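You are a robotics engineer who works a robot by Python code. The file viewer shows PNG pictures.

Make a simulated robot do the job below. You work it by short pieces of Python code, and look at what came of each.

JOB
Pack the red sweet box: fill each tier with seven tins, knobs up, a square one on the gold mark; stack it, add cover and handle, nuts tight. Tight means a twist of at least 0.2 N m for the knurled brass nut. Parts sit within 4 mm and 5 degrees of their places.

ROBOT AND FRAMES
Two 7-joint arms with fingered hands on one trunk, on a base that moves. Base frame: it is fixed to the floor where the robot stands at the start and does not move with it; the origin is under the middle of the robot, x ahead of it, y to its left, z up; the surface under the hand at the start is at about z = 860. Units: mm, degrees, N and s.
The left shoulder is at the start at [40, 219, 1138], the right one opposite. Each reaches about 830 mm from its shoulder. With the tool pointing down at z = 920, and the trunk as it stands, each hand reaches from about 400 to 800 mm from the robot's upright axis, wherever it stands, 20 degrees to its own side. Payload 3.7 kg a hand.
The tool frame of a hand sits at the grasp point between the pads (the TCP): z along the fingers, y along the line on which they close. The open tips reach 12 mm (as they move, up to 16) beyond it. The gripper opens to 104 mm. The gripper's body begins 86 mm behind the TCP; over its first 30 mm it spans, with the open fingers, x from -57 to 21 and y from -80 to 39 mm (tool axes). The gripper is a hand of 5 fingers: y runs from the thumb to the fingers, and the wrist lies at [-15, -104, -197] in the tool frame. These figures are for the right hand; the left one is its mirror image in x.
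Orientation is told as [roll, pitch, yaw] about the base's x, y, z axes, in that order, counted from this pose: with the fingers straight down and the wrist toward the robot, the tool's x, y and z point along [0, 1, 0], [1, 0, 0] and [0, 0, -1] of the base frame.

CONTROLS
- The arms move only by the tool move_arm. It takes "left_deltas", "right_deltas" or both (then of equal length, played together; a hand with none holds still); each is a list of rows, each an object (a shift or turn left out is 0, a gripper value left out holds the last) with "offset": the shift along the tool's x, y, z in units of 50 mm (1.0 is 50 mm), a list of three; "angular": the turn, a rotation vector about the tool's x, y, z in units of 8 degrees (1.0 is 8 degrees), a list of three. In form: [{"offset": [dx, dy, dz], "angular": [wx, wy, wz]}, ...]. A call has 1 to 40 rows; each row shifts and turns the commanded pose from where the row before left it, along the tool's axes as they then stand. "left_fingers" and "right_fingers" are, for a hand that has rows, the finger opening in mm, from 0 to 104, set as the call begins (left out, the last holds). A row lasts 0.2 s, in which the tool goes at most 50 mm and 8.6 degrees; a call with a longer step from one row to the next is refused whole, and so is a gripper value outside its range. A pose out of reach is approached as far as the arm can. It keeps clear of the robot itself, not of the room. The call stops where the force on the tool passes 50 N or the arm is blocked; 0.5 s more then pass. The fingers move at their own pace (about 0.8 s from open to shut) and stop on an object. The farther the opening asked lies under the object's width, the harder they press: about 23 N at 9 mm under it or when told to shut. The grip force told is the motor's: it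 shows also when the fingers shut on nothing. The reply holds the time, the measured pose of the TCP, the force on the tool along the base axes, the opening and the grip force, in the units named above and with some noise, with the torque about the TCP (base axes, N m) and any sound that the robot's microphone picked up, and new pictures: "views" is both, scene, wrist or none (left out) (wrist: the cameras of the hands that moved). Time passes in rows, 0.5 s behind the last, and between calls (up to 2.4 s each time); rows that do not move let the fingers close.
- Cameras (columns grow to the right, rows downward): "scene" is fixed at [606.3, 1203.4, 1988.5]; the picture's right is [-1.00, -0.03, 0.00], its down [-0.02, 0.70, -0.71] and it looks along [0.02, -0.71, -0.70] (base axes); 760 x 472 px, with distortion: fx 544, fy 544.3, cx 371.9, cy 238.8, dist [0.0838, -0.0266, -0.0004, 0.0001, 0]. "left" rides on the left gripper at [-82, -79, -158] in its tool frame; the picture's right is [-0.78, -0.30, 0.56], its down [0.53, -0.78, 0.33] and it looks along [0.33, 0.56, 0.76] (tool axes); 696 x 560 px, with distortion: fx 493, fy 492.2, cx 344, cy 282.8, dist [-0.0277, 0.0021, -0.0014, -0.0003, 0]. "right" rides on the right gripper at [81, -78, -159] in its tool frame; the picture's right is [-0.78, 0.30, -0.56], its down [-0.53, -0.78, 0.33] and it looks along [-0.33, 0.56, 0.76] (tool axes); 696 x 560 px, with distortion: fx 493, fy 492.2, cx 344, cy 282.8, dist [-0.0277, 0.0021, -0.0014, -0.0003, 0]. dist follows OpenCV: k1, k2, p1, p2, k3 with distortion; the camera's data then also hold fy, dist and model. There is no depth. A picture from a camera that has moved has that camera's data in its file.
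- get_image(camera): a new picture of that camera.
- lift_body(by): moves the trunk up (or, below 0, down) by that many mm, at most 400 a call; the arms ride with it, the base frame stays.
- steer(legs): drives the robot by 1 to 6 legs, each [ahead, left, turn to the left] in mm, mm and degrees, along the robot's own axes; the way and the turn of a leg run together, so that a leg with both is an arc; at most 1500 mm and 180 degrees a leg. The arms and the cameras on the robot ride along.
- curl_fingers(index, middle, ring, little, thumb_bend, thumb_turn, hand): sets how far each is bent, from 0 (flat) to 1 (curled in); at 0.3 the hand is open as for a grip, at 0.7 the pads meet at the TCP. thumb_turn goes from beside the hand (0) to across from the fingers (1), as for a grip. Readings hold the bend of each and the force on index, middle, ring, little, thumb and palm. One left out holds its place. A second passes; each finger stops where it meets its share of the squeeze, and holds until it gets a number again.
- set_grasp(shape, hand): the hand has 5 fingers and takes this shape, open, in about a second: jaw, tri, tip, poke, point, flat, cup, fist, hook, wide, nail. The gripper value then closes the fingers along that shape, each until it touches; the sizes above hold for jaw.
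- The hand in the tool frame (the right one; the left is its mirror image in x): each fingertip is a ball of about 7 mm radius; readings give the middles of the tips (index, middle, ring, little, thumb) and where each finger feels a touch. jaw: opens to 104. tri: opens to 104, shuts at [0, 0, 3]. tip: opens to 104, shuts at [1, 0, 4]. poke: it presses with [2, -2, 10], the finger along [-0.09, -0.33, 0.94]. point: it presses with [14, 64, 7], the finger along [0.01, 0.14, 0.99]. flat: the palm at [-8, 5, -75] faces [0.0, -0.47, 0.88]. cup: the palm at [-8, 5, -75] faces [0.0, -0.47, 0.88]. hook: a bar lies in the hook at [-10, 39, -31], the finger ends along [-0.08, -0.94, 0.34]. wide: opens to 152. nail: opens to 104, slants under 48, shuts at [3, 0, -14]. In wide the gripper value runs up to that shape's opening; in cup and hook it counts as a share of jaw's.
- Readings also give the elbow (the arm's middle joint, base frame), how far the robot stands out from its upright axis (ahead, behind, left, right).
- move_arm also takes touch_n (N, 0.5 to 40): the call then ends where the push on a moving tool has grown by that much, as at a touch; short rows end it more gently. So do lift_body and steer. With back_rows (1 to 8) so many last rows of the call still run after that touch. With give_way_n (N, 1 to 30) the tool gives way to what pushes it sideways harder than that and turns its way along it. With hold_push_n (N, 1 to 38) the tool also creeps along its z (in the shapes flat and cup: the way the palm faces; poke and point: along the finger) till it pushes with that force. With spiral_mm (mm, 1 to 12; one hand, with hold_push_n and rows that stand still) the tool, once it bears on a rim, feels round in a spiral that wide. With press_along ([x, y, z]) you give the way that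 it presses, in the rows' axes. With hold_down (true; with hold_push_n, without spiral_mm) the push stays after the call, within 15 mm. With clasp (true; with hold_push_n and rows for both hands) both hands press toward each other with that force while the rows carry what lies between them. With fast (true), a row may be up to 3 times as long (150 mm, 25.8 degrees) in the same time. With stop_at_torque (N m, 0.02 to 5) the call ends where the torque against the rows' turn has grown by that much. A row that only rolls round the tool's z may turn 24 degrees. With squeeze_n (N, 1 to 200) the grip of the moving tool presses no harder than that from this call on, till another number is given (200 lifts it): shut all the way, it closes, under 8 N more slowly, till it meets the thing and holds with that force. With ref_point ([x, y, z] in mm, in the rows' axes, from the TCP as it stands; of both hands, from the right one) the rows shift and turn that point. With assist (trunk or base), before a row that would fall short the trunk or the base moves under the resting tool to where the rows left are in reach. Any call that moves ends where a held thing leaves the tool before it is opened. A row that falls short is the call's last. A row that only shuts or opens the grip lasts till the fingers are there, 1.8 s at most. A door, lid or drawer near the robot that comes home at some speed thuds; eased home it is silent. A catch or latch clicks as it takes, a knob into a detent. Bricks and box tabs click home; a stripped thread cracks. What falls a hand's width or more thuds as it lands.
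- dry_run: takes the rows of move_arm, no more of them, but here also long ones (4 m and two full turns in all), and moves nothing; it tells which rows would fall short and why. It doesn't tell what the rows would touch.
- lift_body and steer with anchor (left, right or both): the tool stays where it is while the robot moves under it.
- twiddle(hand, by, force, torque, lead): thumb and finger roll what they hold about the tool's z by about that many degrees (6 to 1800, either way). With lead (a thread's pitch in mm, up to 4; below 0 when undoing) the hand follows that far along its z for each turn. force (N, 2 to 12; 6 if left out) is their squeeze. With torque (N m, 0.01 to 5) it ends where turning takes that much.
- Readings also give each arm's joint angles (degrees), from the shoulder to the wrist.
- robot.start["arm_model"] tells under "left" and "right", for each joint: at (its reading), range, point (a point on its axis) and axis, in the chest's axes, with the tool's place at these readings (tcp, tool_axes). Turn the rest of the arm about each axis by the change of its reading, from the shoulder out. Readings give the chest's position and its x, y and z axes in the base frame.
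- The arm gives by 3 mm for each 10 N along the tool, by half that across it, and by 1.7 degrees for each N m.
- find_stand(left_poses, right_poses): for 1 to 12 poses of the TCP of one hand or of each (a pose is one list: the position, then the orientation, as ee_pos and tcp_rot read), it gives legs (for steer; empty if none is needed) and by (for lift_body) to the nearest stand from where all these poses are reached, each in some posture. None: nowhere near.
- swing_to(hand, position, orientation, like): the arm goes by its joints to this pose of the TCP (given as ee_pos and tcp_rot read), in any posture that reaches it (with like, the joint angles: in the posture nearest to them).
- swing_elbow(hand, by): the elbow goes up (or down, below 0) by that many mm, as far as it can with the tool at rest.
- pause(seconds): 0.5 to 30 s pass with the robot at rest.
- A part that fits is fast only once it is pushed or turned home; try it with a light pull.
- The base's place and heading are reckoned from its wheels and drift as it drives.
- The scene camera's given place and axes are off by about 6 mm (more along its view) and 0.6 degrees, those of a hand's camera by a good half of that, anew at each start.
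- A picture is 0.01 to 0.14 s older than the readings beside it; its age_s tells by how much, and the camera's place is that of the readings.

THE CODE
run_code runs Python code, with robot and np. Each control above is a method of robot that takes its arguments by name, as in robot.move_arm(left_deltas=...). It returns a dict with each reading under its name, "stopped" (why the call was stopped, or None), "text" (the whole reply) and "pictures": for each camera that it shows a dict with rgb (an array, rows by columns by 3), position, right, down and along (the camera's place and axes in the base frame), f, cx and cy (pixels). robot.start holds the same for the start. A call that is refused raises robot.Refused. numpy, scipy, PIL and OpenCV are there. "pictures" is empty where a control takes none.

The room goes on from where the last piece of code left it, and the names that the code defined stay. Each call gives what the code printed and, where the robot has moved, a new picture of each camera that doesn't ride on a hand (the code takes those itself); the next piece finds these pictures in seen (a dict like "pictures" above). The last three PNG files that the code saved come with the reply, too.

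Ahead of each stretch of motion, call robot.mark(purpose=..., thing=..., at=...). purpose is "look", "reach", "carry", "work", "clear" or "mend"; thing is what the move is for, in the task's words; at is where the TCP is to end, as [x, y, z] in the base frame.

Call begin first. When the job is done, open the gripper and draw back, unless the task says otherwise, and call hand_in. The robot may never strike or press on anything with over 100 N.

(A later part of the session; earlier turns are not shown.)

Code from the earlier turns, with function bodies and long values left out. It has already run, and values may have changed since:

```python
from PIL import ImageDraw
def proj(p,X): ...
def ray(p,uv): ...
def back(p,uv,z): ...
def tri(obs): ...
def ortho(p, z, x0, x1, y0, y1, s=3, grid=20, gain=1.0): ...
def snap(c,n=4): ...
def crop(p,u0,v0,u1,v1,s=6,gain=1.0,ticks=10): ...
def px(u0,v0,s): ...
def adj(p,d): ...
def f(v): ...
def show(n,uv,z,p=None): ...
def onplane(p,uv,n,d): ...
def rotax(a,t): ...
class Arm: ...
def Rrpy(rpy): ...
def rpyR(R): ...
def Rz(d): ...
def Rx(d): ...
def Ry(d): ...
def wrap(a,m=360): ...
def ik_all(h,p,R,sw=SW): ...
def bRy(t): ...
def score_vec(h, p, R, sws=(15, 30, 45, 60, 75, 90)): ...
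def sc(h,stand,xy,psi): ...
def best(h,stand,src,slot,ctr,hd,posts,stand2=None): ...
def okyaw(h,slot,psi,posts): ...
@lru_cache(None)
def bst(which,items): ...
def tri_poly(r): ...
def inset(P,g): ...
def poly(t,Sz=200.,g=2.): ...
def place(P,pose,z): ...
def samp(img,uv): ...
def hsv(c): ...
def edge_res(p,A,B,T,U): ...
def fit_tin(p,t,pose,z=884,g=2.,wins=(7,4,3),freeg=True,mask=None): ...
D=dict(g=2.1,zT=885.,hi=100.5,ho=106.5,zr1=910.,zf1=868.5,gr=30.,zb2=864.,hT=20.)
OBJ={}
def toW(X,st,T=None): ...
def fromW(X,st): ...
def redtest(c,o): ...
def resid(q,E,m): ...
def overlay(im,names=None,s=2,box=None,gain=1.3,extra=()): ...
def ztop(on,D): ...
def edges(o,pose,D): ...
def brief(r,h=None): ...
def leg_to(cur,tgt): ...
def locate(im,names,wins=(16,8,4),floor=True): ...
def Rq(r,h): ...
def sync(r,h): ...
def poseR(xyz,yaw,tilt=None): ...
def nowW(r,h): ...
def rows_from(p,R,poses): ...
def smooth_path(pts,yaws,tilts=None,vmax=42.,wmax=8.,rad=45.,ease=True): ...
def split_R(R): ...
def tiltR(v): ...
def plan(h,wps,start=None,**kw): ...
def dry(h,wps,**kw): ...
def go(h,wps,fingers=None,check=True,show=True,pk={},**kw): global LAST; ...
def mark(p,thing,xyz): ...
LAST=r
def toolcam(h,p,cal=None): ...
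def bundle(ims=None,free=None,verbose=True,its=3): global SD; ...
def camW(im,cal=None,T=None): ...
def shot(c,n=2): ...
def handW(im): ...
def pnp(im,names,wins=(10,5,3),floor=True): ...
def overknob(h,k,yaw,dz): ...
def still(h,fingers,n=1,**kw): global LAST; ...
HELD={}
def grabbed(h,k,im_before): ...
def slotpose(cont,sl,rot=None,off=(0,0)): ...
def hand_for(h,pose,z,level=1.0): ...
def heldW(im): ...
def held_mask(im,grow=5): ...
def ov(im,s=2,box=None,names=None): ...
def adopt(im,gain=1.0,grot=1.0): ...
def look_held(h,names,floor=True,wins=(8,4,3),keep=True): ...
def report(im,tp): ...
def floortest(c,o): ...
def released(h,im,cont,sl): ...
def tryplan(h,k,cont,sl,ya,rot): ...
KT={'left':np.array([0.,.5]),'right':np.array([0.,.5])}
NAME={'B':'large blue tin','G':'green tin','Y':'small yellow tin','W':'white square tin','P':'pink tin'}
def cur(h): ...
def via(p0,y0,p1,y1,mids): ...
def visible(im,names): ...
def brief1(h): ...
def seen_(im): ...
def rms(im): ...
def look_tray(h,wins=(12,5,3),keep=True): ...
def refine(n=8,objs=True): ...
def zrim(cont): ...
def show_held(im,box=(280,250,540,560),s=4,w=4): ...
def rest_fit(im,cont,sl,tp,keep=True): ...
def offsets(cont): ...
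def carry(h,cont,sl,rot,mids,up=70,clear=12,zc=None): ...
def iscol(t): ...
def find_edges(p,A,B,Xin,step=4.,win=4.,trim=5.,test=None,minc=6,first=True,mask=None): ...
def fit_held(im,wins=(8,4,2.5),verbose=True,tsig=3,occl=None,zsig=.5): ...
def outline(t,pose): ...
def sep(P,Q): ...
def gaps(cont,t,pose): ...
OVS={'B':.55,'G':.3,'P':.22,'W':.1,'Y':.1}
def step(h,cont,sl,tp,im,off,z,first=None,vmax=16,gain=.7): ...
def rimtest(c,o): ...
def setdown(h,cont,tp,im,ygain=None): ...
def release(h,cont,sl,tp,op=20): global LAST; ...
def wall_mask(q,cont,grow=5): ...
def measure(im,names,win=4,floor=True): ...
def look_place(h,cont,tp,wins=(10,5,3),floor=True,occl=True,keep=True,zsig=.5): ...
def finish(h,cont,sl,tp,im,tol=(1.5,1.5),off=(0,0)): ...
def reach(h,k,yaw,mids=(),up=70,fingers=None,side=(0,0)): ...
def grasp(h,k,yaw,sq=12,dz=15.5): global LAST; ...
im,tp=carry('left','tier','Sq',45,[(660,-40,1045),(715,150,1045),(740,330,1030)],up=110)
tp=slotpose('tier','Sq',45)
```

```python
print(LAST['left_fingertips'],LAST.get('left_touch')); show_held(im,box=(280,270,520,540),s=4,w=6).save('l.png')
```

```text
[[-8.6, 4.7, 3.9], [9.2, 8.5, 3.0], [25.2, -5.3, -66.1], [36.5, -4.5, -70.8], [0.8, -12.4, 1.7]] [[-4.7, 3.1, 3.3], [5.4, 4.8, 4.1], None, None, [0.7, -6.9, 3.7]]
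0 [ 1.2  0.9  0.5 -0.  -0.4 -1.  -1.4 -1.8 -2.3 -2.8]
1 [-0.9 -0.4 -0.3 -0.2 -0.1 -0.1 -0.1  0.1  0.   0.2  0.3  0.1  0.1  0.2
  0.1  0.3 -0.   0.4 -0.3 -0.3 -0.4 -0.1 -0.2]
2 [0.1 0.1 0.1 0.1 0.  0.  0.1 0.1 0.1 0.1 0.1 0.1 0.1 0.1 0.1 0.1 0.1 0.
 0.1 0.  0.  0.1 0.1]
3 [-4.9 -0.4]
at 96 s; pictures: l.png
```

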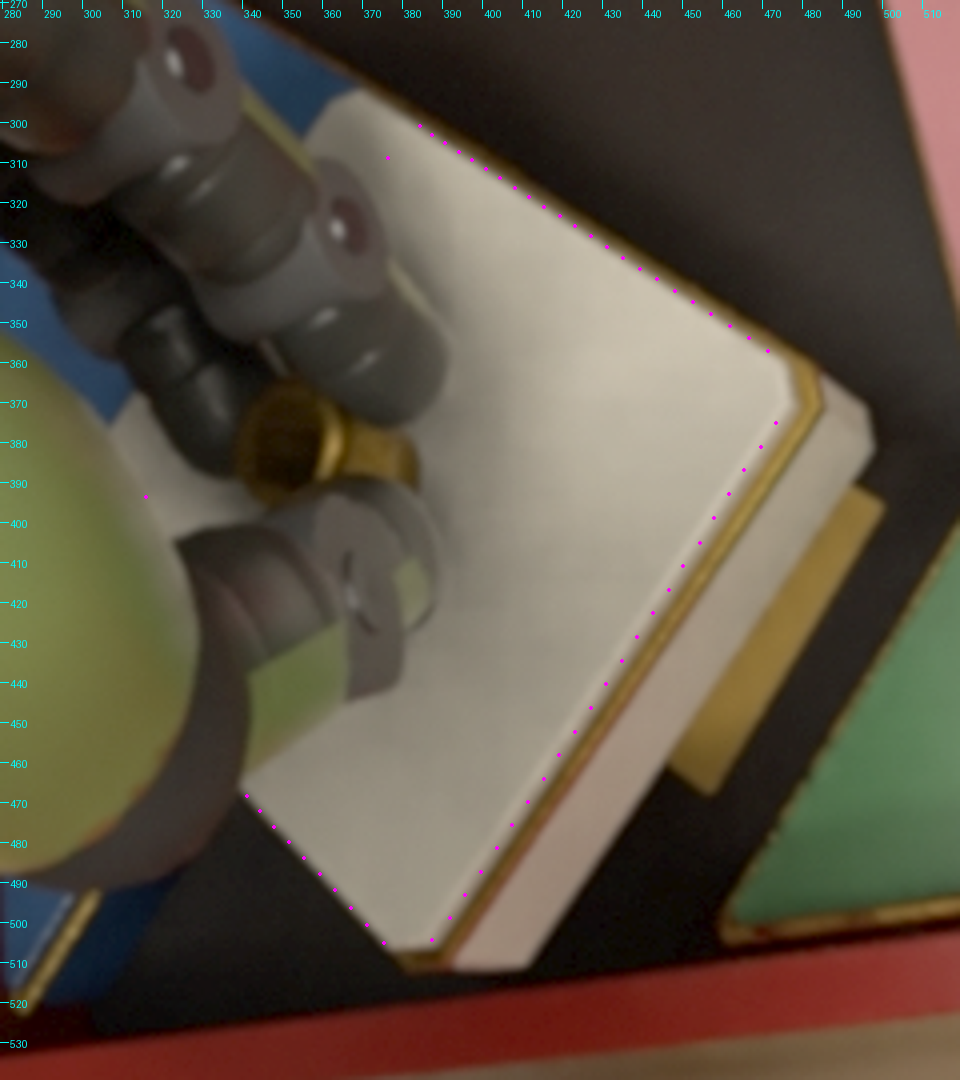

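```python
def clean_line(T,U,tol=.45,nmin=5):
    if len(T)<nmin: return T[:0],U[:0]
    bestn=None; st=max(1,len(T)//10)
    for a in range(0,len(T),st):
        for b in range(len(T)-1,a+2,-st):
            d=U[b]-U[a]; d/=np.linalg.norm(d); ok=abs((U-U[a])@[-d[1],d[0]])<tol
            if bestn is None or ok.sum()>bestn.sum(): bestn=ok
    if bestn is None or bestn.sum()<nmin: return T[:0],U[:0]
    return T[bestn],U[bestn]
def fit_held(im,wins=(8,4,2.5),verbose=True,tsig=3,occl=None,zsig=.5):
    h=im['c']; H=HELD[h]; q=toolcam(h,im['p']); V0=np.c_[poly(H['t'],200,D['g']),np.zeros(3 if H['t'] in'BGY' else 4)]; n=len(V0); x=np.zeros(6+n); piv=np.array([0,0,10.]); ps=np.r_[1.5,1.5,zsig,tsig,tsig,7,[.5]*n]
    def pose(x):
        R=H['R']@tiltR(x[3:6]); return H['p']+H['R']@(piv+x[:3])-R@piv,R
    for wi,w in enumerate(wins):
        p,R=pose(x); V=V0@R.T+p; M=[clean_line(*find_edges(q,V[i],V[(i+1)%n],V.mean(0),step=1.6,win=w,test=iscol(H['t']),minc=3,mask=occl,trim=4.5),nmin=6) for i in range(n)]
        for i in range(n):
            if len(M[i][0]):
                r=edge_res(q,V[i],V[(i+1)%n],*M[i]); L=np.linalg.norm(M[i][1][-1]-M[i][1][0])
                if abs(r[-1]-r[0])/L>(.25 if wi==0 else .08): M[i]=(M[i][0][:0],M[i][1][:0])
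        def res(x):
            p,R=pose(x); V=V0@R.T+p
            return np.concatenate([edge_res(q,V[i],V[(i+1)%n],*M[i])+x[6+i] for i in range(n) if len(M[i][0])]+[np.zeros(0)])
        for it in range(2):
            r=res(x); J=np.stack([(res(x+np.eye(6+n)[a]*.01)-r)/.01 for a in range(6+n)],1); dx=np.zeros(6+n); pw=1/ps**2
            for k_ in range(8):
                Hh=J.T@J/.45**2+np.diag(pw); dx=-np.linalg.solve(Hh,J.T@r/.45**2+x*pw); pw[6:]=1/ps[6:]**2/(1+((x+dx)[6:]/1.2)**2)
            x=x+dx
    r=res(x); H['p'],H['R']=pose(x); H['V']=V0@H['R'].T+H['p']; im['held']=(H['p'].copy(),H['R'].copy())
    if verbose: print('  held shift',x[:6].round(1),'sd',np.sqrt(np.diag(np.linalg.inv(Hh)))[3:6].round(1),'pts',[len(m[0]) for m in M],'eo',x[6:].round(1),'rms',np.sqrt(np.mean(r**2)).round(2),'knob',(H['p']+H['R']@piv).round(1),'tilt',np.degrees(H['R'][:2,2]).round(1))
fit_held(im,wins=(16,8,4,2.5),tsig=8); fit_held(im,wins=(5,2.5),tsig=5); report(im,tp); _=show_held(im); ov(im,s=3,box=(280,270,520,540),names=[]).save('l.png')
```

```text
held shift [ 1.   0.3  0.6  0.2 -9.   0.1] sd [0.3 1.  0.1] pts [14, 34, 36, 0] eo [-0.7  0.1 -0.8  0. ] rms 0.15 knob [ 2.3 -1.   5.9] tilt [1.  3.5]
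  held shift [-0.1 -0.   0.4 -0.  -0.4 -0. ] sd [0.3 1.  0.1] pts [14, 34, 36, 0] eo [-0.6 -0.  -0.6  0. ] rms 0.14 knob [ 2.2 -1.1  5.5] tilt [0.8 3.1]
  tin off [-1.85  0.92] yaw -2.08 z 943.1 tilt [2.7 1.1] seen {'tier_P': 4, 'tier_M': 1, 'tier_L1': 1, 'tier': 6} res 0.31
0 [0.7 0.8 0.7 0.6 0.6 0.6 0.6 0.6 0.5]
1 [-0.4 -0.3 -0.3 -0.1  0.1  0.1  0.1  0.1  0.2  0.2  0.3  0.2  0.   0.3
  0.2  0.3  0.   0.3 -0.3 -0.3 -0.4 -0.1 -0.1]
2 [0.6 0.7 0.6 0.7 0.6 0.7 0.6 0.6 0.6 0.7 0.7 0.7 0.7 0.7 0.6 0.6 0.7 0.6
 0.6 0.7 0.7 0.7 0.7]
at 96 s; pictures: l.png
```

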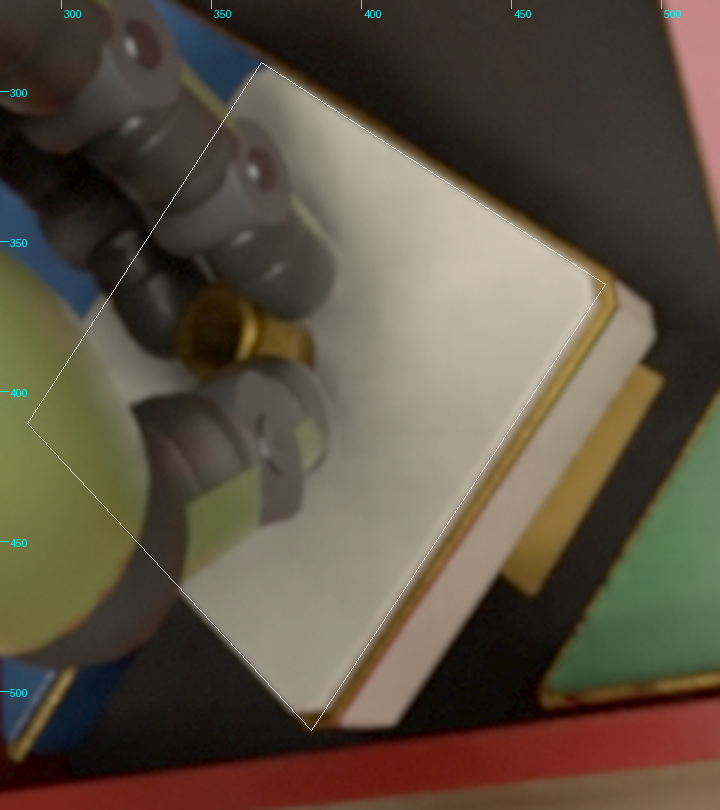

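```python
_is1=iscol
def iscol(t):
    if t!='W': return _is1(t)
    def f(c,o=None):
        h,s,v=hsv(c); return s<.33 and v>.2 and (o is None or v>1.25*hsv(o)[2] or hsv(o)[1]>s+.12)
    f.t=t; return f
fit_held(im,wins=(5,2.5),tsig=3); report(im,tp)
im=step('left','tier','Sq',tp,im,(-.2,-.2),ztop('tier',D)+25,first=((1.5,0),zrim('tier')+25,zrim('tier')+14),gain=.7,vmax=12)
```

```text
held shift [-0.1 -0.1  0.5  0.5 -1.2  0.1] sd [0.3 0.5 0.1] pts [14, 34, 36, 7] eo [-0.4 -0.1 -0.6 -0.2] rms 0.21 knob [ 2.1 -1.1  5. ] tilt [-0.2  2.2]
  tin off [-1.71  1.02] yaw -2.05 z 943.5 tilt [ 2.  -0.1] seen {'tier_P': 4, 'tier_M': 1, 'tier_L1': 1, 'tier': 6} res 0.31
  adopt [-2.7  0.9 -1.9] [ 0.29 -0.19  0.16] vs reading [ 0.  -0.8 -1.1] n [ 0.5 -0.4  0.7]
 t 97.1  F [0.6, 0.5, -1.2] op 5.2 ff [5.8, 7.3, 0.0, 0.0, 9.6, 0.0] q [109, 142, -102, 86, 59, -53, 26] el [337, 513, 1134] []
  held shift [ 0.   0.1  0.3 -0.3  0.4 -0.1] sd [0.3 0.5 0.1] pts [14, 31, 36, 6] eo [-0.2 -0.1 -0.5 -0.1] rms 0.26 knob [ 2.2 -1.1  4.7] tilt [0.2 2.4]
  tin off [-1.99  1.11] yaw -0.35 z 916.7 tilt [-0.   0.5] seen {'tier_L1': 2, 'tier_P': 4, 'tier_M': 1, 'tier': 7} res 0.35
  gaps {'wall': 2.0, 'L1': 3.3, 'P': 8.3, 'M': 2.8}
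at 97 s; pictures: scene
```

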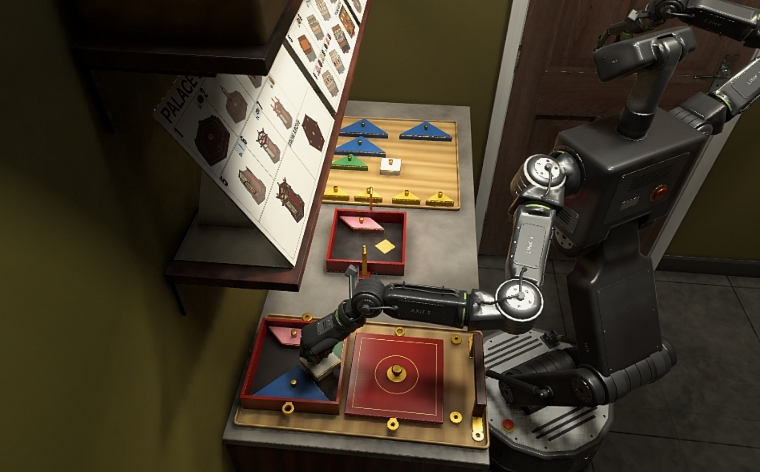

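```python
_fh=fit_held
def fit_held(im,**kw):
    H=HELD[im['c']]; piv=np.array([0,0,10.]); k=H['p']+H['R']@piv
    if 'kz0' not in H: H['kz0']=k[2]
    elif kw.get('zsig',.5)<1:
        c=toolcam(im['c'],im['p'])['position']; H['p']=H['p']+(k-c)*(H['kz0']-k[2])/(k[2]-c[2])
    g=D['g']; D['g']=g-(.15 if H['t']=='W' else 0)
    try: _fh(im,**kw)
    finally: D['g']=g
HELD['left']['kz0']=5.8; fit_held(im,wins=(4,2.5),tsig=2); report(im,tp)
im=step('left','tier','Sq',tp,im,(-.2,-.2),ztop('tier',D)+4.5,gain=.9,vmax=10)
im,ok=finish('left','tier','Sq',tp,im,off=(-.2,-.2))
```

```text
held shift [-0.2 -0.1  0.3  0.  -0.   0. ] sd [0.3 0.5 0.1] pts [14, 31, 36, 6] eo [-0.2 -0.1 -0.6 -0.1] rms 0.26 knob [ 2.6 -0.7  5.5] tilt [0.2 2.4]
  tin off [-1.72  1.57] yaw -0.35 z 915.9 tilt [-0.   0.5] seen {'tier_L1': 2, 'tier_P': 4, 'tier_M': 1, 'tier': 7} res 0.35
  adopt [-1.7  1.3  0.5] [ 0.01 -0.09 -0.09] vs reading [-0.2  0.  -1.6] n [-0.1  0.1  0.5]
 t 98.3  F [0.0, 0.5, 0.6] op 5.2 ff [6.0, 7.2, 0.1, 0.0, 9.6, 0.0] q [111, 142, -105, 86, 56, -51, 28] el [343, 510, 1129] []
  held shift [ 0.2 -0.2  0.2  0.4 -0.7 -0.3] sd [0.3 0.9 0.1] pts [14, 31, 36, 0] eo [-0.3  0.  -0.3  0. ] rms 0.14 knob [ 2.6 -0.3  5.6] tilt [-0.5  2. ]
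  tin off [0.83 0.02] yaw -0.12 z 896.5 tilt [-0.2 -0.8] seen {'tier_L1': 2, 'tier_P': 4, 'tier_M': 2, 'tier': 3} res 0.82
  gaps {'wall': 4.8, 'L1': 1.9, 'P': 5.4, 'M': 4.0}
  adopt [ 0.6 -0.1  1.2] [-0.03  0.05  0.18] vs reading [-0.8  0.5 -0.6] n [0.3 1.3 0.5]
 t 99.7 STOP stopped in row 3 (left hand): the force on the tool changed by as much as was asked; the c F [-0.6, -0.1, 0.0] op 5.4 ff [6.2, 7.7, 0.0, 0.0, 9.7, 0.0] q [111, 142, -106, 84, 58, -51, 27] el [344, 512, 1128] []
  held shift [-0.  -0.   0.1 -0.9 -0.1 -0.4] sd [0.3 0.5 0.1] pts [9, 26, 36, 6] eo [-0.1 -0.  -0.2 -0. ] rms 0.14 knob [ 2.7 -0.2  5.7] tilt [0.2 1.5]
  tin off [ 0.14 -1.25] yaw -0.54 z 890.1 tilt [-0.1  1. ] seen {'tier_L1': 2, 'tier_P': 4, 'tier_M': 2, 'tier': 3} res 0.4
  adopt [-0.2  0.7  0.3] [-0.01  0.04 -0.11] vs reading [-0.2  0.7  0.3] n [-1.2  0.6 -0.6]
  gaps {'wall': 4.0, 'L1': 3.7, 'P': 5.2, 'M': 2.3}
 t 101.0  F [0.3, 0.2, 0.6] op 18.7 ff [0.1, 0.1, 0.1, 0.1, 0.0, 0.0] q [111, 142, -106, 84, 58, -51, 27] el [344, 512, 1128] []
  held shift [-0.2  0.1 -0.1 -0.8  0.   0. ] sd [0.5 2.  0.1] pts [0, 25, 36, 0] eo [ 0. -0. -0.  0.] rms 0.09 knob [ 2.7 -0.5  5.8] tilt [1.  1.1]
  tin off [-0.08 -1.37] yaw -0.52 z 889.7 tilt [-0.6  1.5] seen {'tier_L1': 2, 'tier_P': 4, 'tier_M': 1, 'tier': 4} res 0.29
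  adopt [ 0.1  0.2 -0.4] [0.02 0.05 0.02] vs reading [ 0.1  0.8 -0. ] n [-0.9  0.4 -0.3]
  rests tier_Sq [-0.29 -1.79] -0.31 edges 2 [ 0.3 -0.3 -0.1  0.1]
at 101 s; pictures: scene
```

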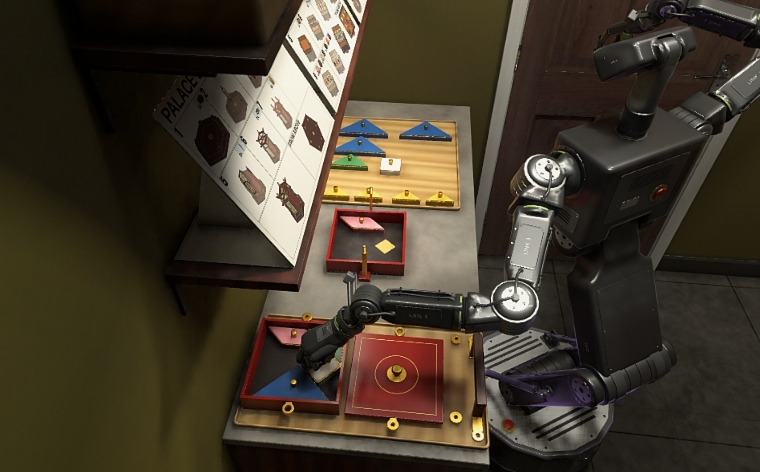

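```python
reach('left','Y2',-13,mids=[(735,300,1025),(710,80,1035),(670,-90,1025)],up=75)
im=grasp('left','Y2',-13)
im,tp=carry('left','tier','S1',90,[(690,-30,1045),(720,150,1045),(730,380,1025)],up=125); ov(im,s=1).save('l.png')
bundle(verbose=False); offsets('tier'); print(OBJ['tier']['pose'].round(2)); tp=slotpose('tier','S1'); report(im,tp); print(gaps('tier','Y',tp))
```

```text
t 106.2  F [-0.2, 0.7, -0.6] op 18.5 ff [0.1, 0.1, 0.0, 0.0, 0.0, 0.0] q [88, 60, -104, 96, 49, -75, 96] el [576, 186, 1207] []
  seen {'Y1': 1, 'Y2': 3, 'Gf': 3} 0.18
  adopt [ 0.1 -1.8  0. ] [ 0.24  0.05 -0.06] vs reading [-0.4 -0.  -1.2] n [ 0.1 -0.3  0.8]
  at knob, off [ 0.1 -0.5 -2.6] {'Y1': 1, 'Y2': 1, 'Gf': 2} 0.11
 t 107.3  F [-0.3, -0.3, 0.3] op 25.1 ff [0.0, 0.1, 0.0, 0.0, 0.1, 0.0] q [84, 59, -104, 94, 47, -72, 98] el [578, 183, 1194] []
 t 108.8  F [0.7, 0.4, -0.5] op 3.5 ff [6.0, 8.0, 0.0, 0.0, 10.9, 0.0] q [84, 59, -104, 94, 46, -72, 98] el [578, 183, 1194] []
  held shift [ 3.8 -0.4  0.   0.6 -0.2  2.6] sd [0.5 0.9 0.4] pts [19, 32, 6] eo [0.3 0.3 0.1] rms 0.16 knob [1.6 3.1 2.8] tilt [-0.4 -0.2]
 t 113.7  F [0.3, -0.7, 0.2] op 3.8 ff [5.0, 9.7, 0.0, 0.0, 9.3, 0.0] q [105, 132, -100, 82, 43, -88, 88] el [391, 503, 1162] []
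  held shift [-0.3 -1.  -0.1  1.2 -0.5 -1.9] sd [1.4 3.6 1.6] pts [16, 22, 0] eo [ 0. -0.  0.] rms 0.14 knob [0.6 3.1 3. ] tilt [-1.6 -0.5]
  tin off [5.03 3.01] yaw -1.91 z 942.7 tilt [ 1.2 -1.3] seen {'tier_L1': 3, 'tier_Sq': 4, 'tier': 7} res 0.92
  tier_L1 [ 0.2 -0.6] -0.87
  tier_P [0.1 0.7] -1.43
  tier_M [ 1.1 -0.8] -0.42
  tier_Sq [-0.5 -1.7] -0.25
[795.34 501.27  -3.01]
  tin off [5.05 3.09] yaw -1.91 z 943.0 tilt [ 1.2 -1.3] seen {'tier_L1': 3, 'tier_Sq': 4, 'tier': 7} res 0.72
{'wall': 2.1, 'L1': 3.8, 'M': 11.2, 'Sq': 4.3}
at 114 s; pictures: scene, l.png
```

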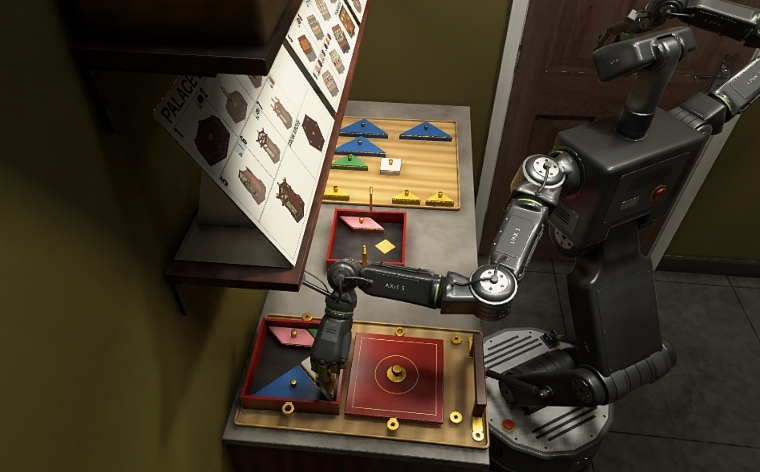

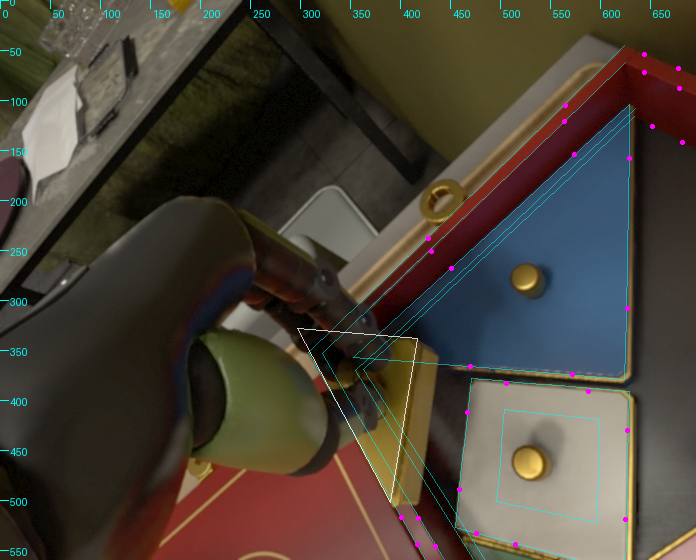

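```python
show_held(im,box=(300,300,460,520),s=5,w=6).save('l.png'); print(im['p']['rgb'][345,400],hsv(im['p']['rgb'][345,400]),im['p']['rgb'][330,400],im['p']['rgb'][420,400],im['p']['rgb'][420,420])
print({k:v.round(1).tolist() for k,v in im['r'].items()}, im['m']['tier'][::2,0])
```

```text
0 [0.  0.2 0.2 0.2 0.2 0.2 0.1 0.1 0.1 0.1]
1 [-0.  -0.   0.1 -0.1 -0.2 -0.3 -0.1 -0.2  0.1 -0.1 -0.  -0.4  1.   0.
  0.2]
[50 37  4] [43.04345     0.9199994   0.19607843] [5 4 4] [92 70 17] [76 56 22]
{'tier': [-0.5, -0.6, 0.4, 0.5, 0.2, 0.1, 0.0, -0.6, 1.1, 1.3, -0.1, -0.3, 0.1, 0.0], 'tier_L1': [0.5, 0.2, -0.1, -0.3, 0.6, 0.2], 'tier_Sq': [-0.5, -0.1, -0.4, 0.3, -0.6, -0.6, -2.3, -1.6], 'tier_P': [-3.7, -3.9]} [ 0.  1.  3.  4.  5.  7. 11.]
at 114 s; pictures: l.png
```

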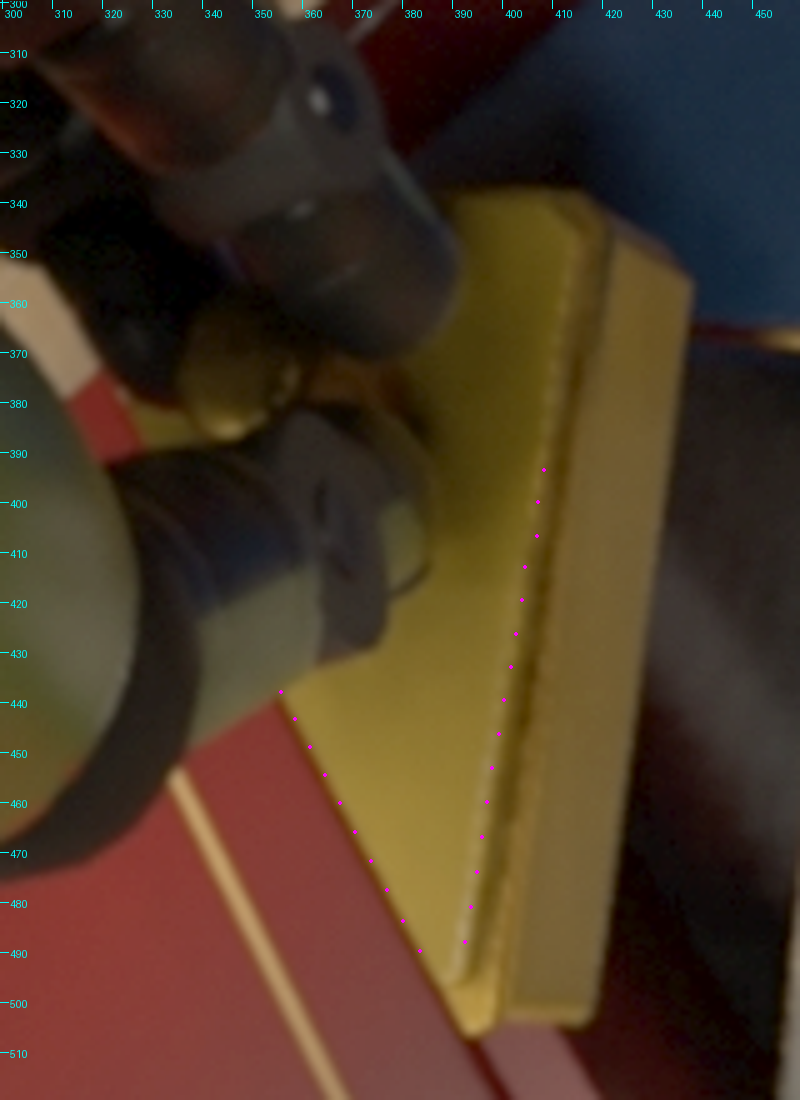

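```python
_is2=iscol
def iscol(t):
    if t!='Y': return _is2(t)
    def f(c,o=None):
        h,s,v=hsv(c); return 38<h<56 and s>.5 and v>.1 and (o is None or v>1.08*hsv(o)[2] or hsv(o)[1]<s-.15)
    f.t=t; return f
def fit_held(im,wins=(8,4,2.5),verbose=True,tsig=3,occl=None,zsig=.5):
    h=im['c']; H=HELD[h]; q=toolcam(h,im['p']); piv=np.array([0,0,10.]); k=H['p']+H['R']@piv
    if 'kz0' not in H: H['kz0']=k[2]
    elif zsig<1: c=q['position']; H['p']=H['p']+(k-c)*(H['kz0']-k[2])/(k[2]-c[2])
    V0=np.c_[poly(H['t'],200,D['g']-(.15 if H['t']=='W' else 0)),np.zeros(3 if H['t'] in'BGY' else 4)]; n=len(V0); x=np.zeros(6+n); ps=np.r_[1.5,1.5,zsig,tsig,tsig,7,[.5]*n]
    def pose(x):
        R=H['R']@tiltR(x[3:6]); return H['p']+H['R']@(piv+x[:3])-R@piv,R
    for wi,w in enumerate(wins):
        p,R=pose(x); V=V0@R.T+p; M=[clean_line(*find_edges(q,V[i],V[(i+1)%n],V.mean(0),step=1.6 if H['t']!='Y' else 1.2,win=w,test=iscol(H['t']),minc=3 if H['t']!='Y' else 1.8,mask=occl,trim=4.5 if H['t']!='Y' else 3.5),nmin=6) for i in range(n)]
        for i in range(n):
            if len(M[i][0]):
                r=edge_res(q,V[i],V[(i+1)%n],*M[i]); L=np.linalg.norm(M[i][1][-1]-M[i][1][0])
                if abs(r[-1]-r[0])/L>(.25 if wi==0 else .08): M[i]=(M[i][0][:0],M[i][1][:0])
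        def res(x):
            p,R=pose(x); V=V0@R.T+p
            return np.concatenate([edge_res(q,V[i],V[(i+1)%n],*M[i])+x[6+i] for i in range(n) if len(M[i][0])]+[np.zeros(0)])
        for it in range(2):
            r=res(x); J=np.stack([(res(x+np.eye(6+n)[a]*.01)-r)/.01 for a in range(6+n)],1); dx=np.zeros(6+n); pw=1/ps**2
            for k_ in range(8):
                Hh=J.T@J/.45**2+np.diag(pw); dx=-np.linalg.solve(Hh,J.T@r/.45**2+x*pw); pw[6:]=1/ps[6:]**2/(1+((x+dx)[6:]/1.2)**2)
            x=x+dx
    r=res(x); H['p'],H['R']=pose(x); H['V']=V0@H['R'].T+H['p']; im['held']=(H['p'].copy(),H['R'].copy())
    if verbose: print('  held shift',x[:6].round(1),'sd',np.sqrt(np.diag(np.linalg.inv(Hh)))[3:6].round(1),'pts',[len(m[0]) for m in M],'eo',x[6:].round(1),'rms',np.sqrt(np.mean(r**2)).round(2),'knob',(H['p']+H['R']@piv).round(1),'tilt',np.degrees(H['R'][:2,2]).round(1))
fit_held(im,wins=(8,4,2.5),tsig=3); report(im,tp)
def wire(im,box=(300,300,460,520),s=4):
    H=HELD[im['c']]; q=toolcam(im['c'],im['p']); I=crop(q,*box,s,2.0); d=ImageDraw.Draw(I,'RGBA'); f=lambda u:tuple((u-box[:2]+.5)*s); a=np.linspace(0,6.3,30)
    for V in (H['V'],H['V']-19.5*H['R'][:,2],np.c_[6*np.cos(a),6*np.sin(a),0*a+15.5]@H['R'].T+H['p']): d.line([f(u) for u in proj(q,np.r_[V,V[:1]])],fill=(0,255,255,170))
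    return I
wire(im).save('l.png')
```

```text
held shift [ 0.2 -0.3 -0.1  1.6  8.6  3.6] sd [0.6 1.6 0.7] pts [23, 37, 8] eo [0.2 0.2 0.2] rms 0.18 knob [0.3 3.3 3. ] tilt [-1.4  8.2]
  tin off [5.08 1.78] yaw 2.06 z 943.0 tilt [3.3 7.1] seen {'tier_L1': 3, 'tier_Sq': 4, 'tier': 7} res 0.72
at 114 s; pictures: l.png
```

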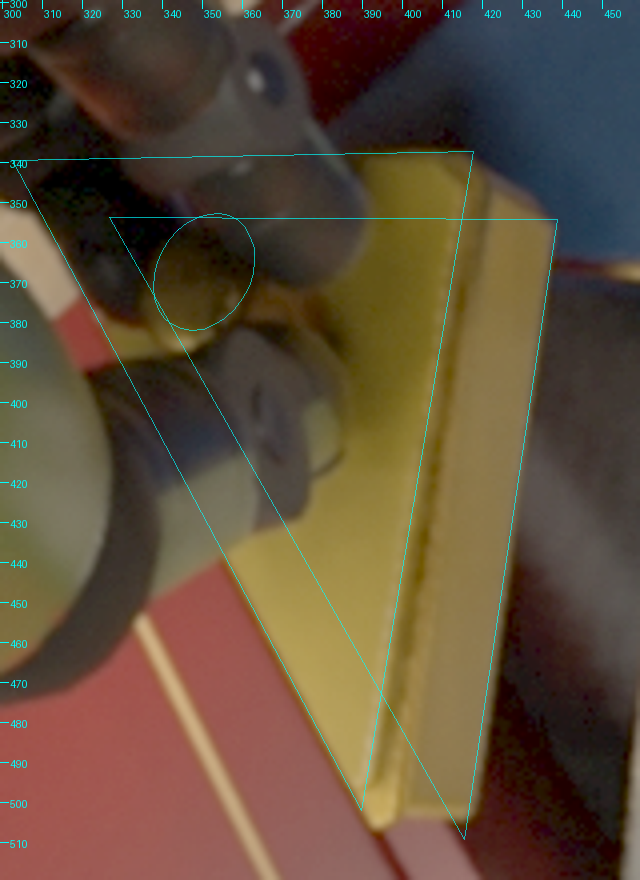

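```python
def fit_held(im,wins=(8,4,2.5),verbose=True,tsig=3,occl=None,zsig=.5,knob=None):
    h=im['c']; H=HELD[h]; q=toolcam(h,im['p']); piv=np.array([0,0,10.]); k=H['p']+H['R']@piv
    if H['t']=='Y' and knob is None: tsig=min(tsig,.7)
    if 'kz0' not in H: H['kz0']=k[2]
    elif zsig<1: c=q['position']; H['p']=H['p']+(k-c)*(H['kz0']-k[2])/(k[2]-c[2])
    V0=np.c_[poly(H['t'],200,D['g']-(.15 if H['t']=='W' else 0)),np.zeros(3 if H['t'] in'BGY' else 4)]; n=len(V0); x=np.zeros(6+n); ps=np.r_[1.5,1.5,zsig,tsig,tsig,7,[.5]*n]
    def pose(x):
        R=H['R']@tiltR(x[3:6]); return H['p']+H['R']@(piv+x[:3])-R@piv,R
    for wi,w in enumerate(wins):
        p,R=pose(x); V=V0@R.T+p; M=[clean_line(*find_edges(q,V[i],V[(i+1)%n],V.mean(0),step=1.6 if H['t']!='Y' else 1.2,win=w,test=iscol(H['t']),minc=3 if H['t']!='Y' else 1.8,mask=occl,trim=4.5 if H['t']!='Y' else 3.5),nmin=6) for i in range(n)]
        for i in range(n):
            if len(M[i][0]):
                r=edge_res(q,V[i],V[(i+1)%n],*M[i]); L=np.linalg.norm(M[i][1][-1]-M[i][1][0])
                if abs(r[-1]-r[0])/L>(.25 if wi==0 or L<30 else .08): M[i]=(M[i][0][:0],M[i][1][:0])
        def res(x):
            p,R=pose(x); V=V0@R.T+p
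            return np.concatenate([(edge_res(q,V[i],V[(i+1)%n],*M[i])+x[6+i])*min(1,(14/len(M[i][0]))**.5 if H['t']=='Y' else 1) for i in range(n) if len(M[i][0])]+[np.zeros(0) if knob is None else (proj(q,p+R[:,2]*15.5)-knob)*.7])
        for it in range(2):
            r=res(x); J=np.stack([(res(x+np.eye(6+n)[a]*.01)-r)/.01 for a in range(6+n)],1); dx=np.zeros(6+n); pw=1/ps**2
            for k_ in range(8):
                Hh=J.T@J/.45**2+np.diag(pw); dx=-np.linalg.solve(Hh,J.T@r/.45**2+x*pw); pw[6:]=1/ps[6:]**2/(1+((x+dx)[6:]/1.2)**2)
            x=x+dx
    r=res(x); H['p'],H['R']=pose(x); H['V']=V0@H['R'].T+H['p']; im['held']=(H['p'].copy(),H['R'].copy())
    if verbose: print('  held shift',x[:6].round(1),'sd',np.sqrt(np.diag(np.linalg.inv(Hh)))[3:6].round(1),'pts',[len(m[0]) for m in M],'eo',x[6:].round(1),'rms',np.sqrt(np.mean(r**2)).round(2),'knob',(H['p']+H['R']@piv).round(1),'tilt',np.degrees(H['R'][:2,2]).round(1))
fit_held(im,wins=(6,4,2.5),tsig=10,knob=np.array([347.7,372.8])); report(im,tp); wire(im).save('l.png')
```

```text
held shift [-0.6  1.1  0.  -1.8 -4.  -1.9] sd [0.7 1.8 0.8] pts [24, 38, 7] eo [ 1.9 -0.3 -0.9] rms 0.31 knob [1.2 2.4 2.7] tilt [-0.5  3.9]
  tin off [4.33 1.76] yaw -0.02 z 943.3 tilt [1.3 3.3] seen {'tier_L1': 3, 'tier_Sq': 4, 'tier': 7} res 0.72
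at 114 s; pictures: l.png
```

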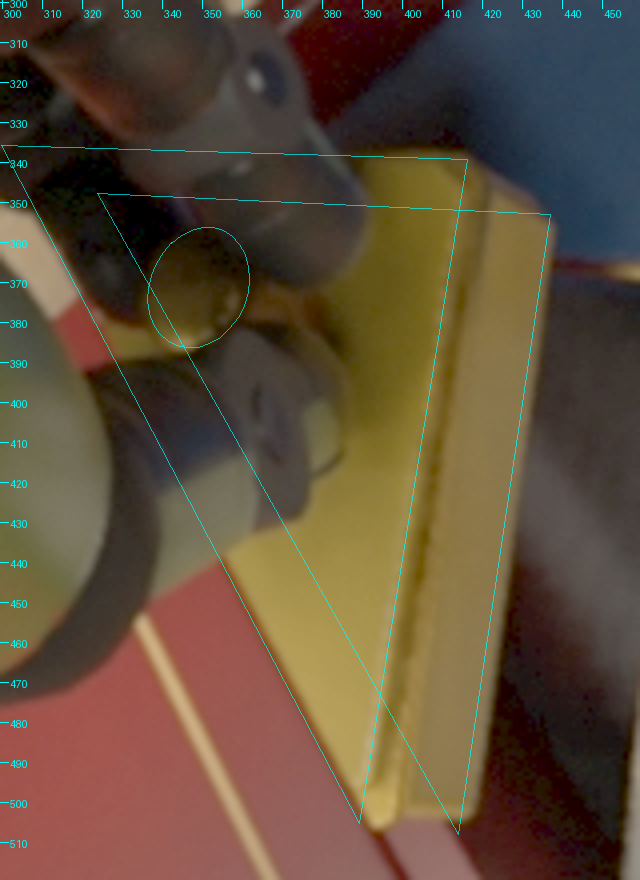

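```python
print(hand_for('left',tp,900))
im=step('left','tier','S1',tp,im,(1.2,-.2),ztop('tier',D)+25,first=((4,0),zrim('tier')+25,zrim('tier')+14),gain=.7,vmax=12); wire(im).save('l.png')
```

```text
(array([719.24244329, 552.57156251, 912.53703063]), np.float64(74.57730129241017), array([-4.99485801e-01, -3.90957501e+00,  2.38729835e-15]))
  adopt [-0.7  4.3 -1.4] [ 0.39 -0.2  -0.01] vs reading [-0.6 -0.4 -0.1] n [0.5 0.4 0.4]
 t 115.5  F [-0.3, -0.6, -0.2] op 3.8 ff [5.1, 8.7, 0.1, 0.1, 7.4, 0.0] q [107, 133, -107, 84, 38, -86, 93] el [389, 503, 1153] []
  held shift [ 0.3 -0.4 -0.3  1.5 -0.2  0.2] sd [0.5 0.7 0.3] pts [25, 27, 7] eo [0.3 0.3 0.3] rms 0.2 knob [1.  2.8 3.2] tilt [-2.   4.1]
  tin off [ 1.41 -0.5 ] yaw 0.19 z 915.6 tilt [ 1.8 -0.1] seen {'tier_L1': 3, 'tier_Sq': 4, 'tier': 7} res 0.55
  gaps {'wall': 3.4, 'L1': 3.1, 'M': 10.1, 'Sq': 2.8}
at 116 s; pictures: scene, l.png
```

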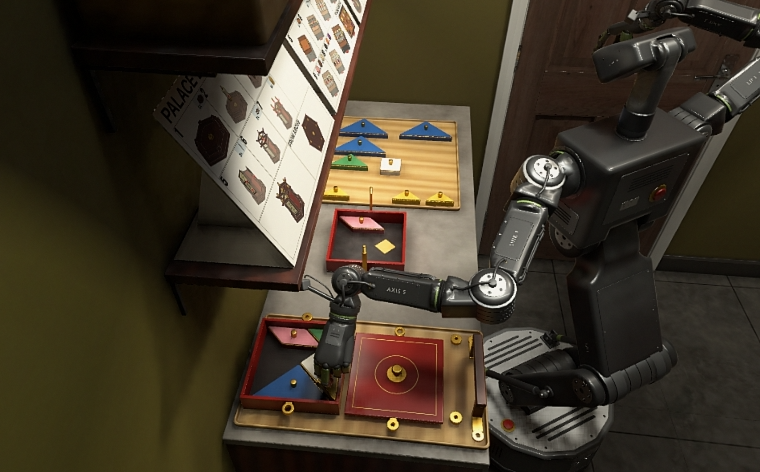

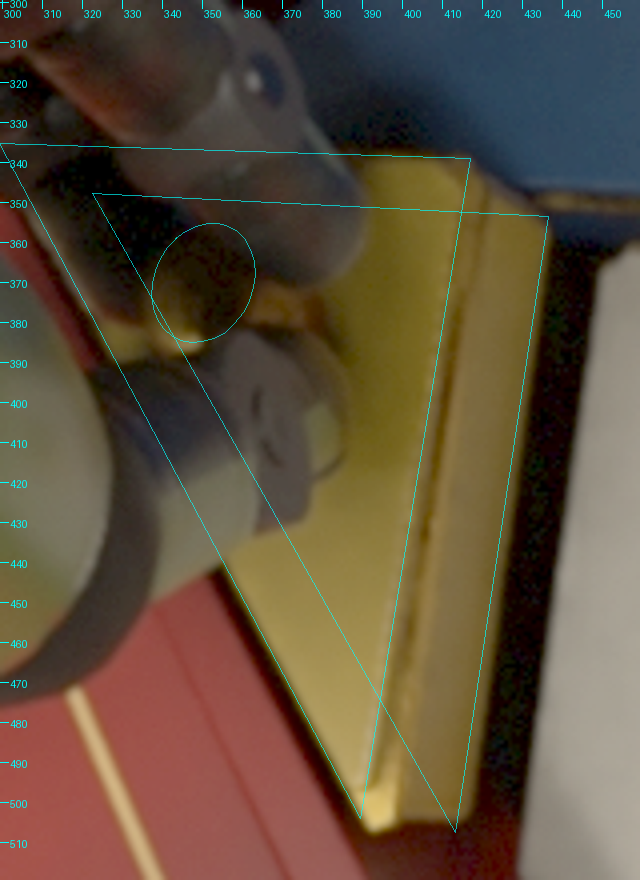

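```python
_fh2=fit_held
def fit_held(im,**kw):
    H=HELD[im['c']]
    if kw.get('knob') is not None: H['knob']=kw['knob']
    elif 'knob' in H and kw.get('zsig',.5)<1: kw['knob']=H['knob']
    _fh2(im,**kw)
fit_held(im,wins=(4,2.5),tsig=3,knob=np.array([347.7,372.8])); report(im,tp)
def step(h,cont,sl,tp,im,off,z,first=None,vmax=16,gain=.7,level=1.,**kw):
    adopt(im,gain=gain); p,yaw,t=heldW(im); b=OBJ[cont]['pose']; t2=tp+np.r_[Rz(b[2])[:2,:2]@np.array(off,float),0]; t2[2]=yaw+wrap(tp[2]-yaw)/(1+OVS[HELD[h]['t']])
    t1=t2.copy()
    if first is not None: t1[:2]=tp[:2]+Rz(b[2])[:2,:2]@np.array(first[0],float)
    wps=[hand_for(h,t1,first[1] if first else p[2]-.25*min(8,p[2]-z),level)]+([hand_for(h,t1,first[2],level)] if first and len(first)>2 else [])+[hand_for(h,t2,z,level)]
    go(h,wps,pk=dict(vmax=vmax,wmax=4.5,rad=2),show=False,**kw); brief1(h); HELD[h]['low']=z<zrim(cont)+20
    im=look_place(h,cont,tp,wins=(7,3)); p,yaw,t=heldW(im); print('  gaps',gaps(cont,HELD[h]['t'],np.r_[p[:2],yaw])); return im
im=step('left','tier','S1',tp,im,(.8,0),ztop('tier',D)+4.5,gain=.9,vmax=8,touch_n=3); wire(im).save('l.png')
```

```text
held shift [-0.2  0.7  0.  -0.4 -4.1 -1.5] sd [0.7 1.5 0.6] pts [24, 27, 6] eo [ 1.4 -0.5 -0. ] rms 0.24 knob [1.4 2.4 2.8] tilt [-2.5 -0. ]
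  tin off [ 0.95 -0.15] yaw -1.41 z 916.0 tilt [ 1.1 -4.2] seen {'tier_L1': 3, 'tier_Sq': 4, 'tier': 7} res 0.55
  adopt [ 0.2 -0.7  0.5] [-0.15  0.22 -0.04] vs reading [-0.8 -0.6 -0.6] n [ 0.1 -0.2  0.3]
 t 117.1  F [-0.6, 0.4, 0.2] op 3.3 ff [5.2, 8.2, 0.0, 0.0, 6.8, 0.0] q [110, 134, -108, 82, 40, -82, 94] el [386, 499, 1137] []
  held shift [-0.   0.4 -0.2 -1.4  2.3  1.8] sd [0.8 1.3 0.6] pts [22, 43, 7] eo [1.3 0.  0.4] rms 0.14 knob [1.8 2.3 3. ] tilt [-0.6  2. ]
  tin off [ 0.75 -0.39] yaw 1.69 z 894.4 tilt [-1.6  2.3] seen {'tier_L1': 3, 'tier_Sq': 3, 'tier': 4} res 0.68
  gaps {'wall': 1.6, 'L1': 3.1, 'M': 10.0, 'Sq': 2.2}
at 117 s; pictures: scene, l.png
```

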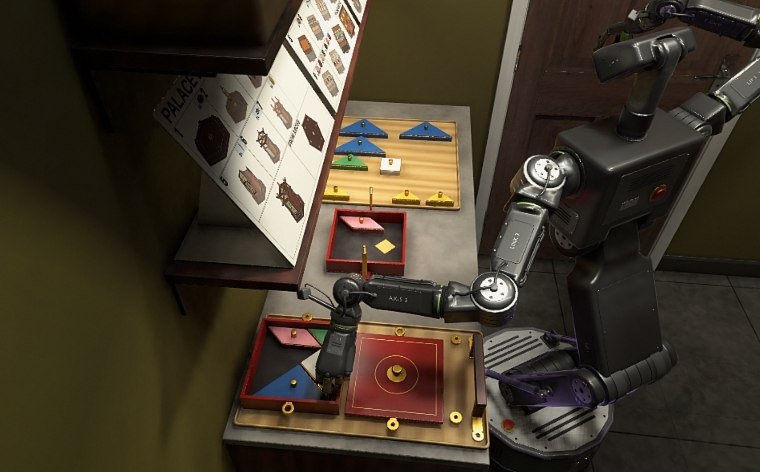

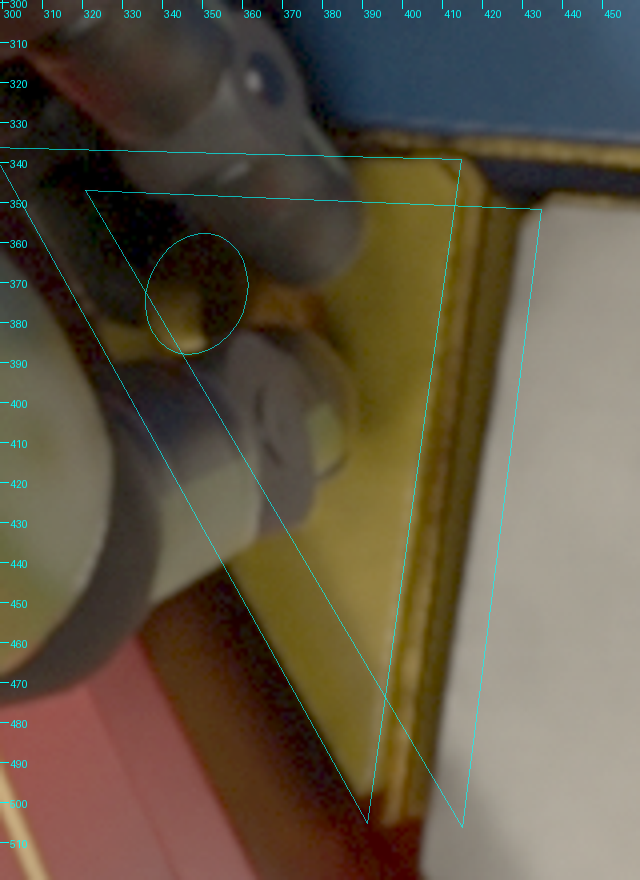

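```python
fit_held(im,wins=(4,2.5),tsig=2,knob=np.array([349.,372.])); report(im,tp)
def finish(h,cont,sl,tp,im,tol=(1.5,1.5),off=(0,0),op=20,ygain=None,tt=2.5):
    t2=tp+np.r_[Rz(OBJ[cont]['pose'][2])[:2,:2]@np.array(off,float),0]
    im=setdown(h,cont,t2,im,ygain); p,yaw,t=heldW(im)
    if not(LAST['stopped'] and np.linalg.norm(p[:2]-t2[:2])<tol[0] and abs(wrap(yaw-tp[2]))<tol[1] and abs(p[2]-ztop(cont,D))<2.2 and np.linalg.norm(t)<tt):
        print('NOT RELEASED'); return im,False
    return release(h,cont,sl,tp,op),True
im,ok=finish('left','tier','S1',tp,im,tol=(1.6,2.5),off=(.4,0),op=16,ygain=.6,tt=4); ov(im,s=2,box=(250,250,600,560)).save('l.png')
```

```text
held shift [ 0.2 -0.2 -0.3  0.3  1.6  0.7] sd [0.8 1.3 0.6] pts [22, 42, 7] eo [0.7 0.5 0.4] rms 0.12 knob [1.6 2.4 3.2] tilt [-0.6  3.6]
  tin off [ 0.95 -0.58] yaw 2.37 z 894.3 tilt [-1.2  3.9] seen {'tier_L1': 3, 'tier_Sq': 3, 'tier': 4} res 0.68
  adopt [ 0.  -0.  -0.4] [ 0.07 -0.24  0.02] vs reading [ 1.  -0.2 -1.2] n [-0.2  0.5  1.5]
 t 118.3 STOP stopped in row 3 (left hand): the force on the tool changed by as much as was asked; the c F [0.4, 0.2, -1.5] op 3.3 ff [5.8, 10.2, 0.0, 0.0, 8.3, 0.1] q [109, 133, -110, 82, 38, -83, 94] el [389, 499, 1142] []
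  held shift [ 0.1  0.  -0.3  1.  -0.4 -0.4] sd [0.7 1.3 0.6] pts [22, 35, 7] eo [1.  0.2 0.4] rms 0.16 knob [1.5 2.3 3.2] tilt [-1.6  3.4]
  tin off [0.7  0.59] yaw 0.66 z 892.7 tilt [1.3 0.6] seen {'tier_L1': 3, 'tier_Sq': 3, 'tier': 4} res 0.61
  adopt [-0.1 -0.4 -1.6] [-0.04 -0.02  0.01] vs reading [-0.1 -0.4 -1.6] n [-0.4 -0.9 -0.4]
  gaps {'wall': 2.7, 'L1': 2.4, 'M': 10.9, 'Sq': 3.4}
 t 119.6  F [-0.4, 0.0, -0.5] op 15.2 ff [0.1, 0.1, 0.0, 0.0, 0.0, 0.0] q [109, 133, -110, 82, 38, -83, 94] el [387, 498, 1140] []
  held shift [ 0.9  0.4 -0.4 -0.   1.1  0.7] sd [0.6 0.6 0.4] pts [14, 33, 10] eo [0.2 0.2 0.2] rms 0.27 knob [2.1 3.1 3.6] tilt [-1.3  4.5]
  tin off [-0.03  0.29] yaw 1.41 z 892.1 tilt [1.3 1.7] seen {'tier_L1': 3, 'tier_M': 1, 'tier_Sq': 3, 'tier': 3} res 0.96
  adopt [-0.7 -1.  -0.2] [-0.01  0.02  0.03] vs reading [ 1.1 -0.6 -1.4] n [-0.  -0.4  1. ]
  rests tier_S1 [-0.72  0.98] 0.2 edges 1 [-0.  0.]
at 120 s; pictures: scene, l.png
```

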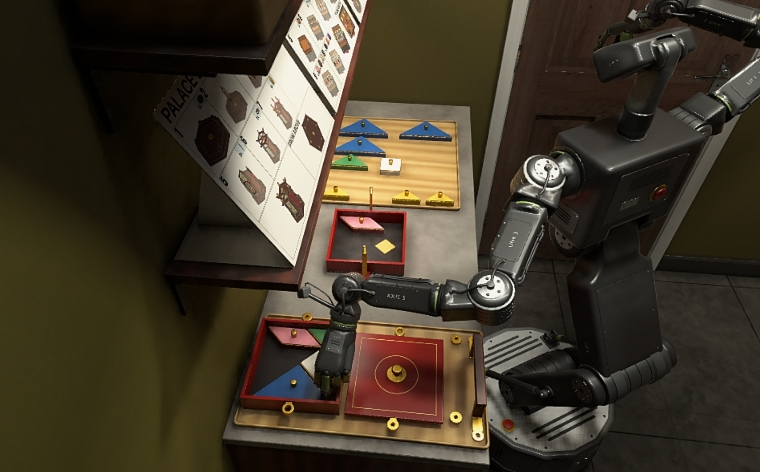

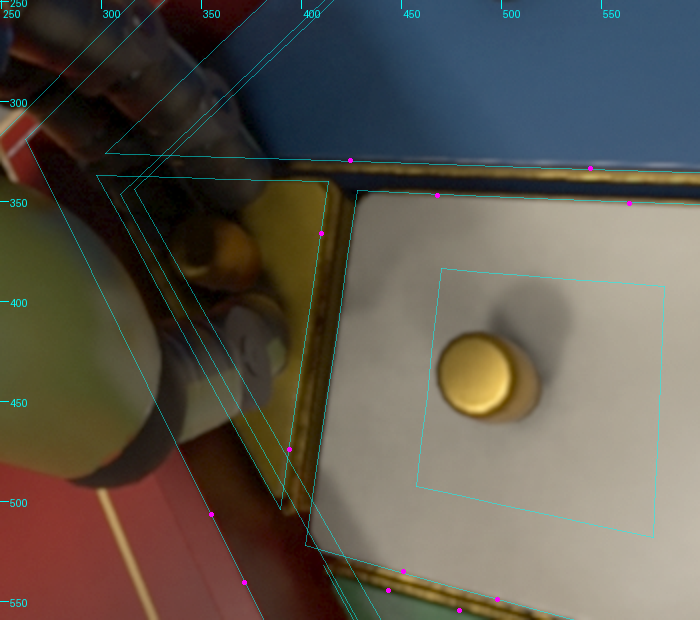

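```python
reach('left','Y3',-160,mids=[(730,330,1025),(690,110,1035),(580,-70,1025)],up=75)
im=grasp('left','Y3',-160); wire(im,box=(290,290,480,540),s=3).save('l.png')
```

```text
t 127.3  F [0.3, -0.1, 0.2] op 15.2 ff [0.0, 0.0, 0.0, 0.0, 0.0, 0.0] q [90, 58, -107, 78, 133, -70, -91] el [575, 178, 1206] []
  seen {'Y3': 3, 'W2': 1, 'Y4': 3} 0.29
  adopt [-1.7  1.8 -1. ] [-0.    0.31 -0.08] vs reading [ 0.   1.5 -1.2] n [-0.5 -0.2 -1.1]
  at knob, off [ 0.6  1.4 -0.9] {'Y3': 2, 'Y4': 3, 'Bn2': 2} 0.2
 t 128.6  F [1.0, -0.1, -0.3] op 26.5 ff [0.0, 0.1, 0.1, 0.0, 0.0, 0.0] q [86, 57, -106, 76, 132, -68, -93] el [573, 169, 1194] []
 t 129.9  F [0.1, -0.1, 0.5] op 6.0 ff [4.1, 5.3, 0.0, 0.1, 8.4, 0.0] q [86, 57, -106, 76, 132, -68, -94] el [573, 169, 1194] []
  held shift [-1.5 -1.1  0.1 -0.1  0.   0.3] sd [0.4 0.6 0.3] pts [69, 16, 22] eo [ 0.  -0.1  0. ] rms 0.11 knob [2.6 2.4 4.5] tilt [-0.1 -0.2]
at 130 s; pictures: scene, l.png
```

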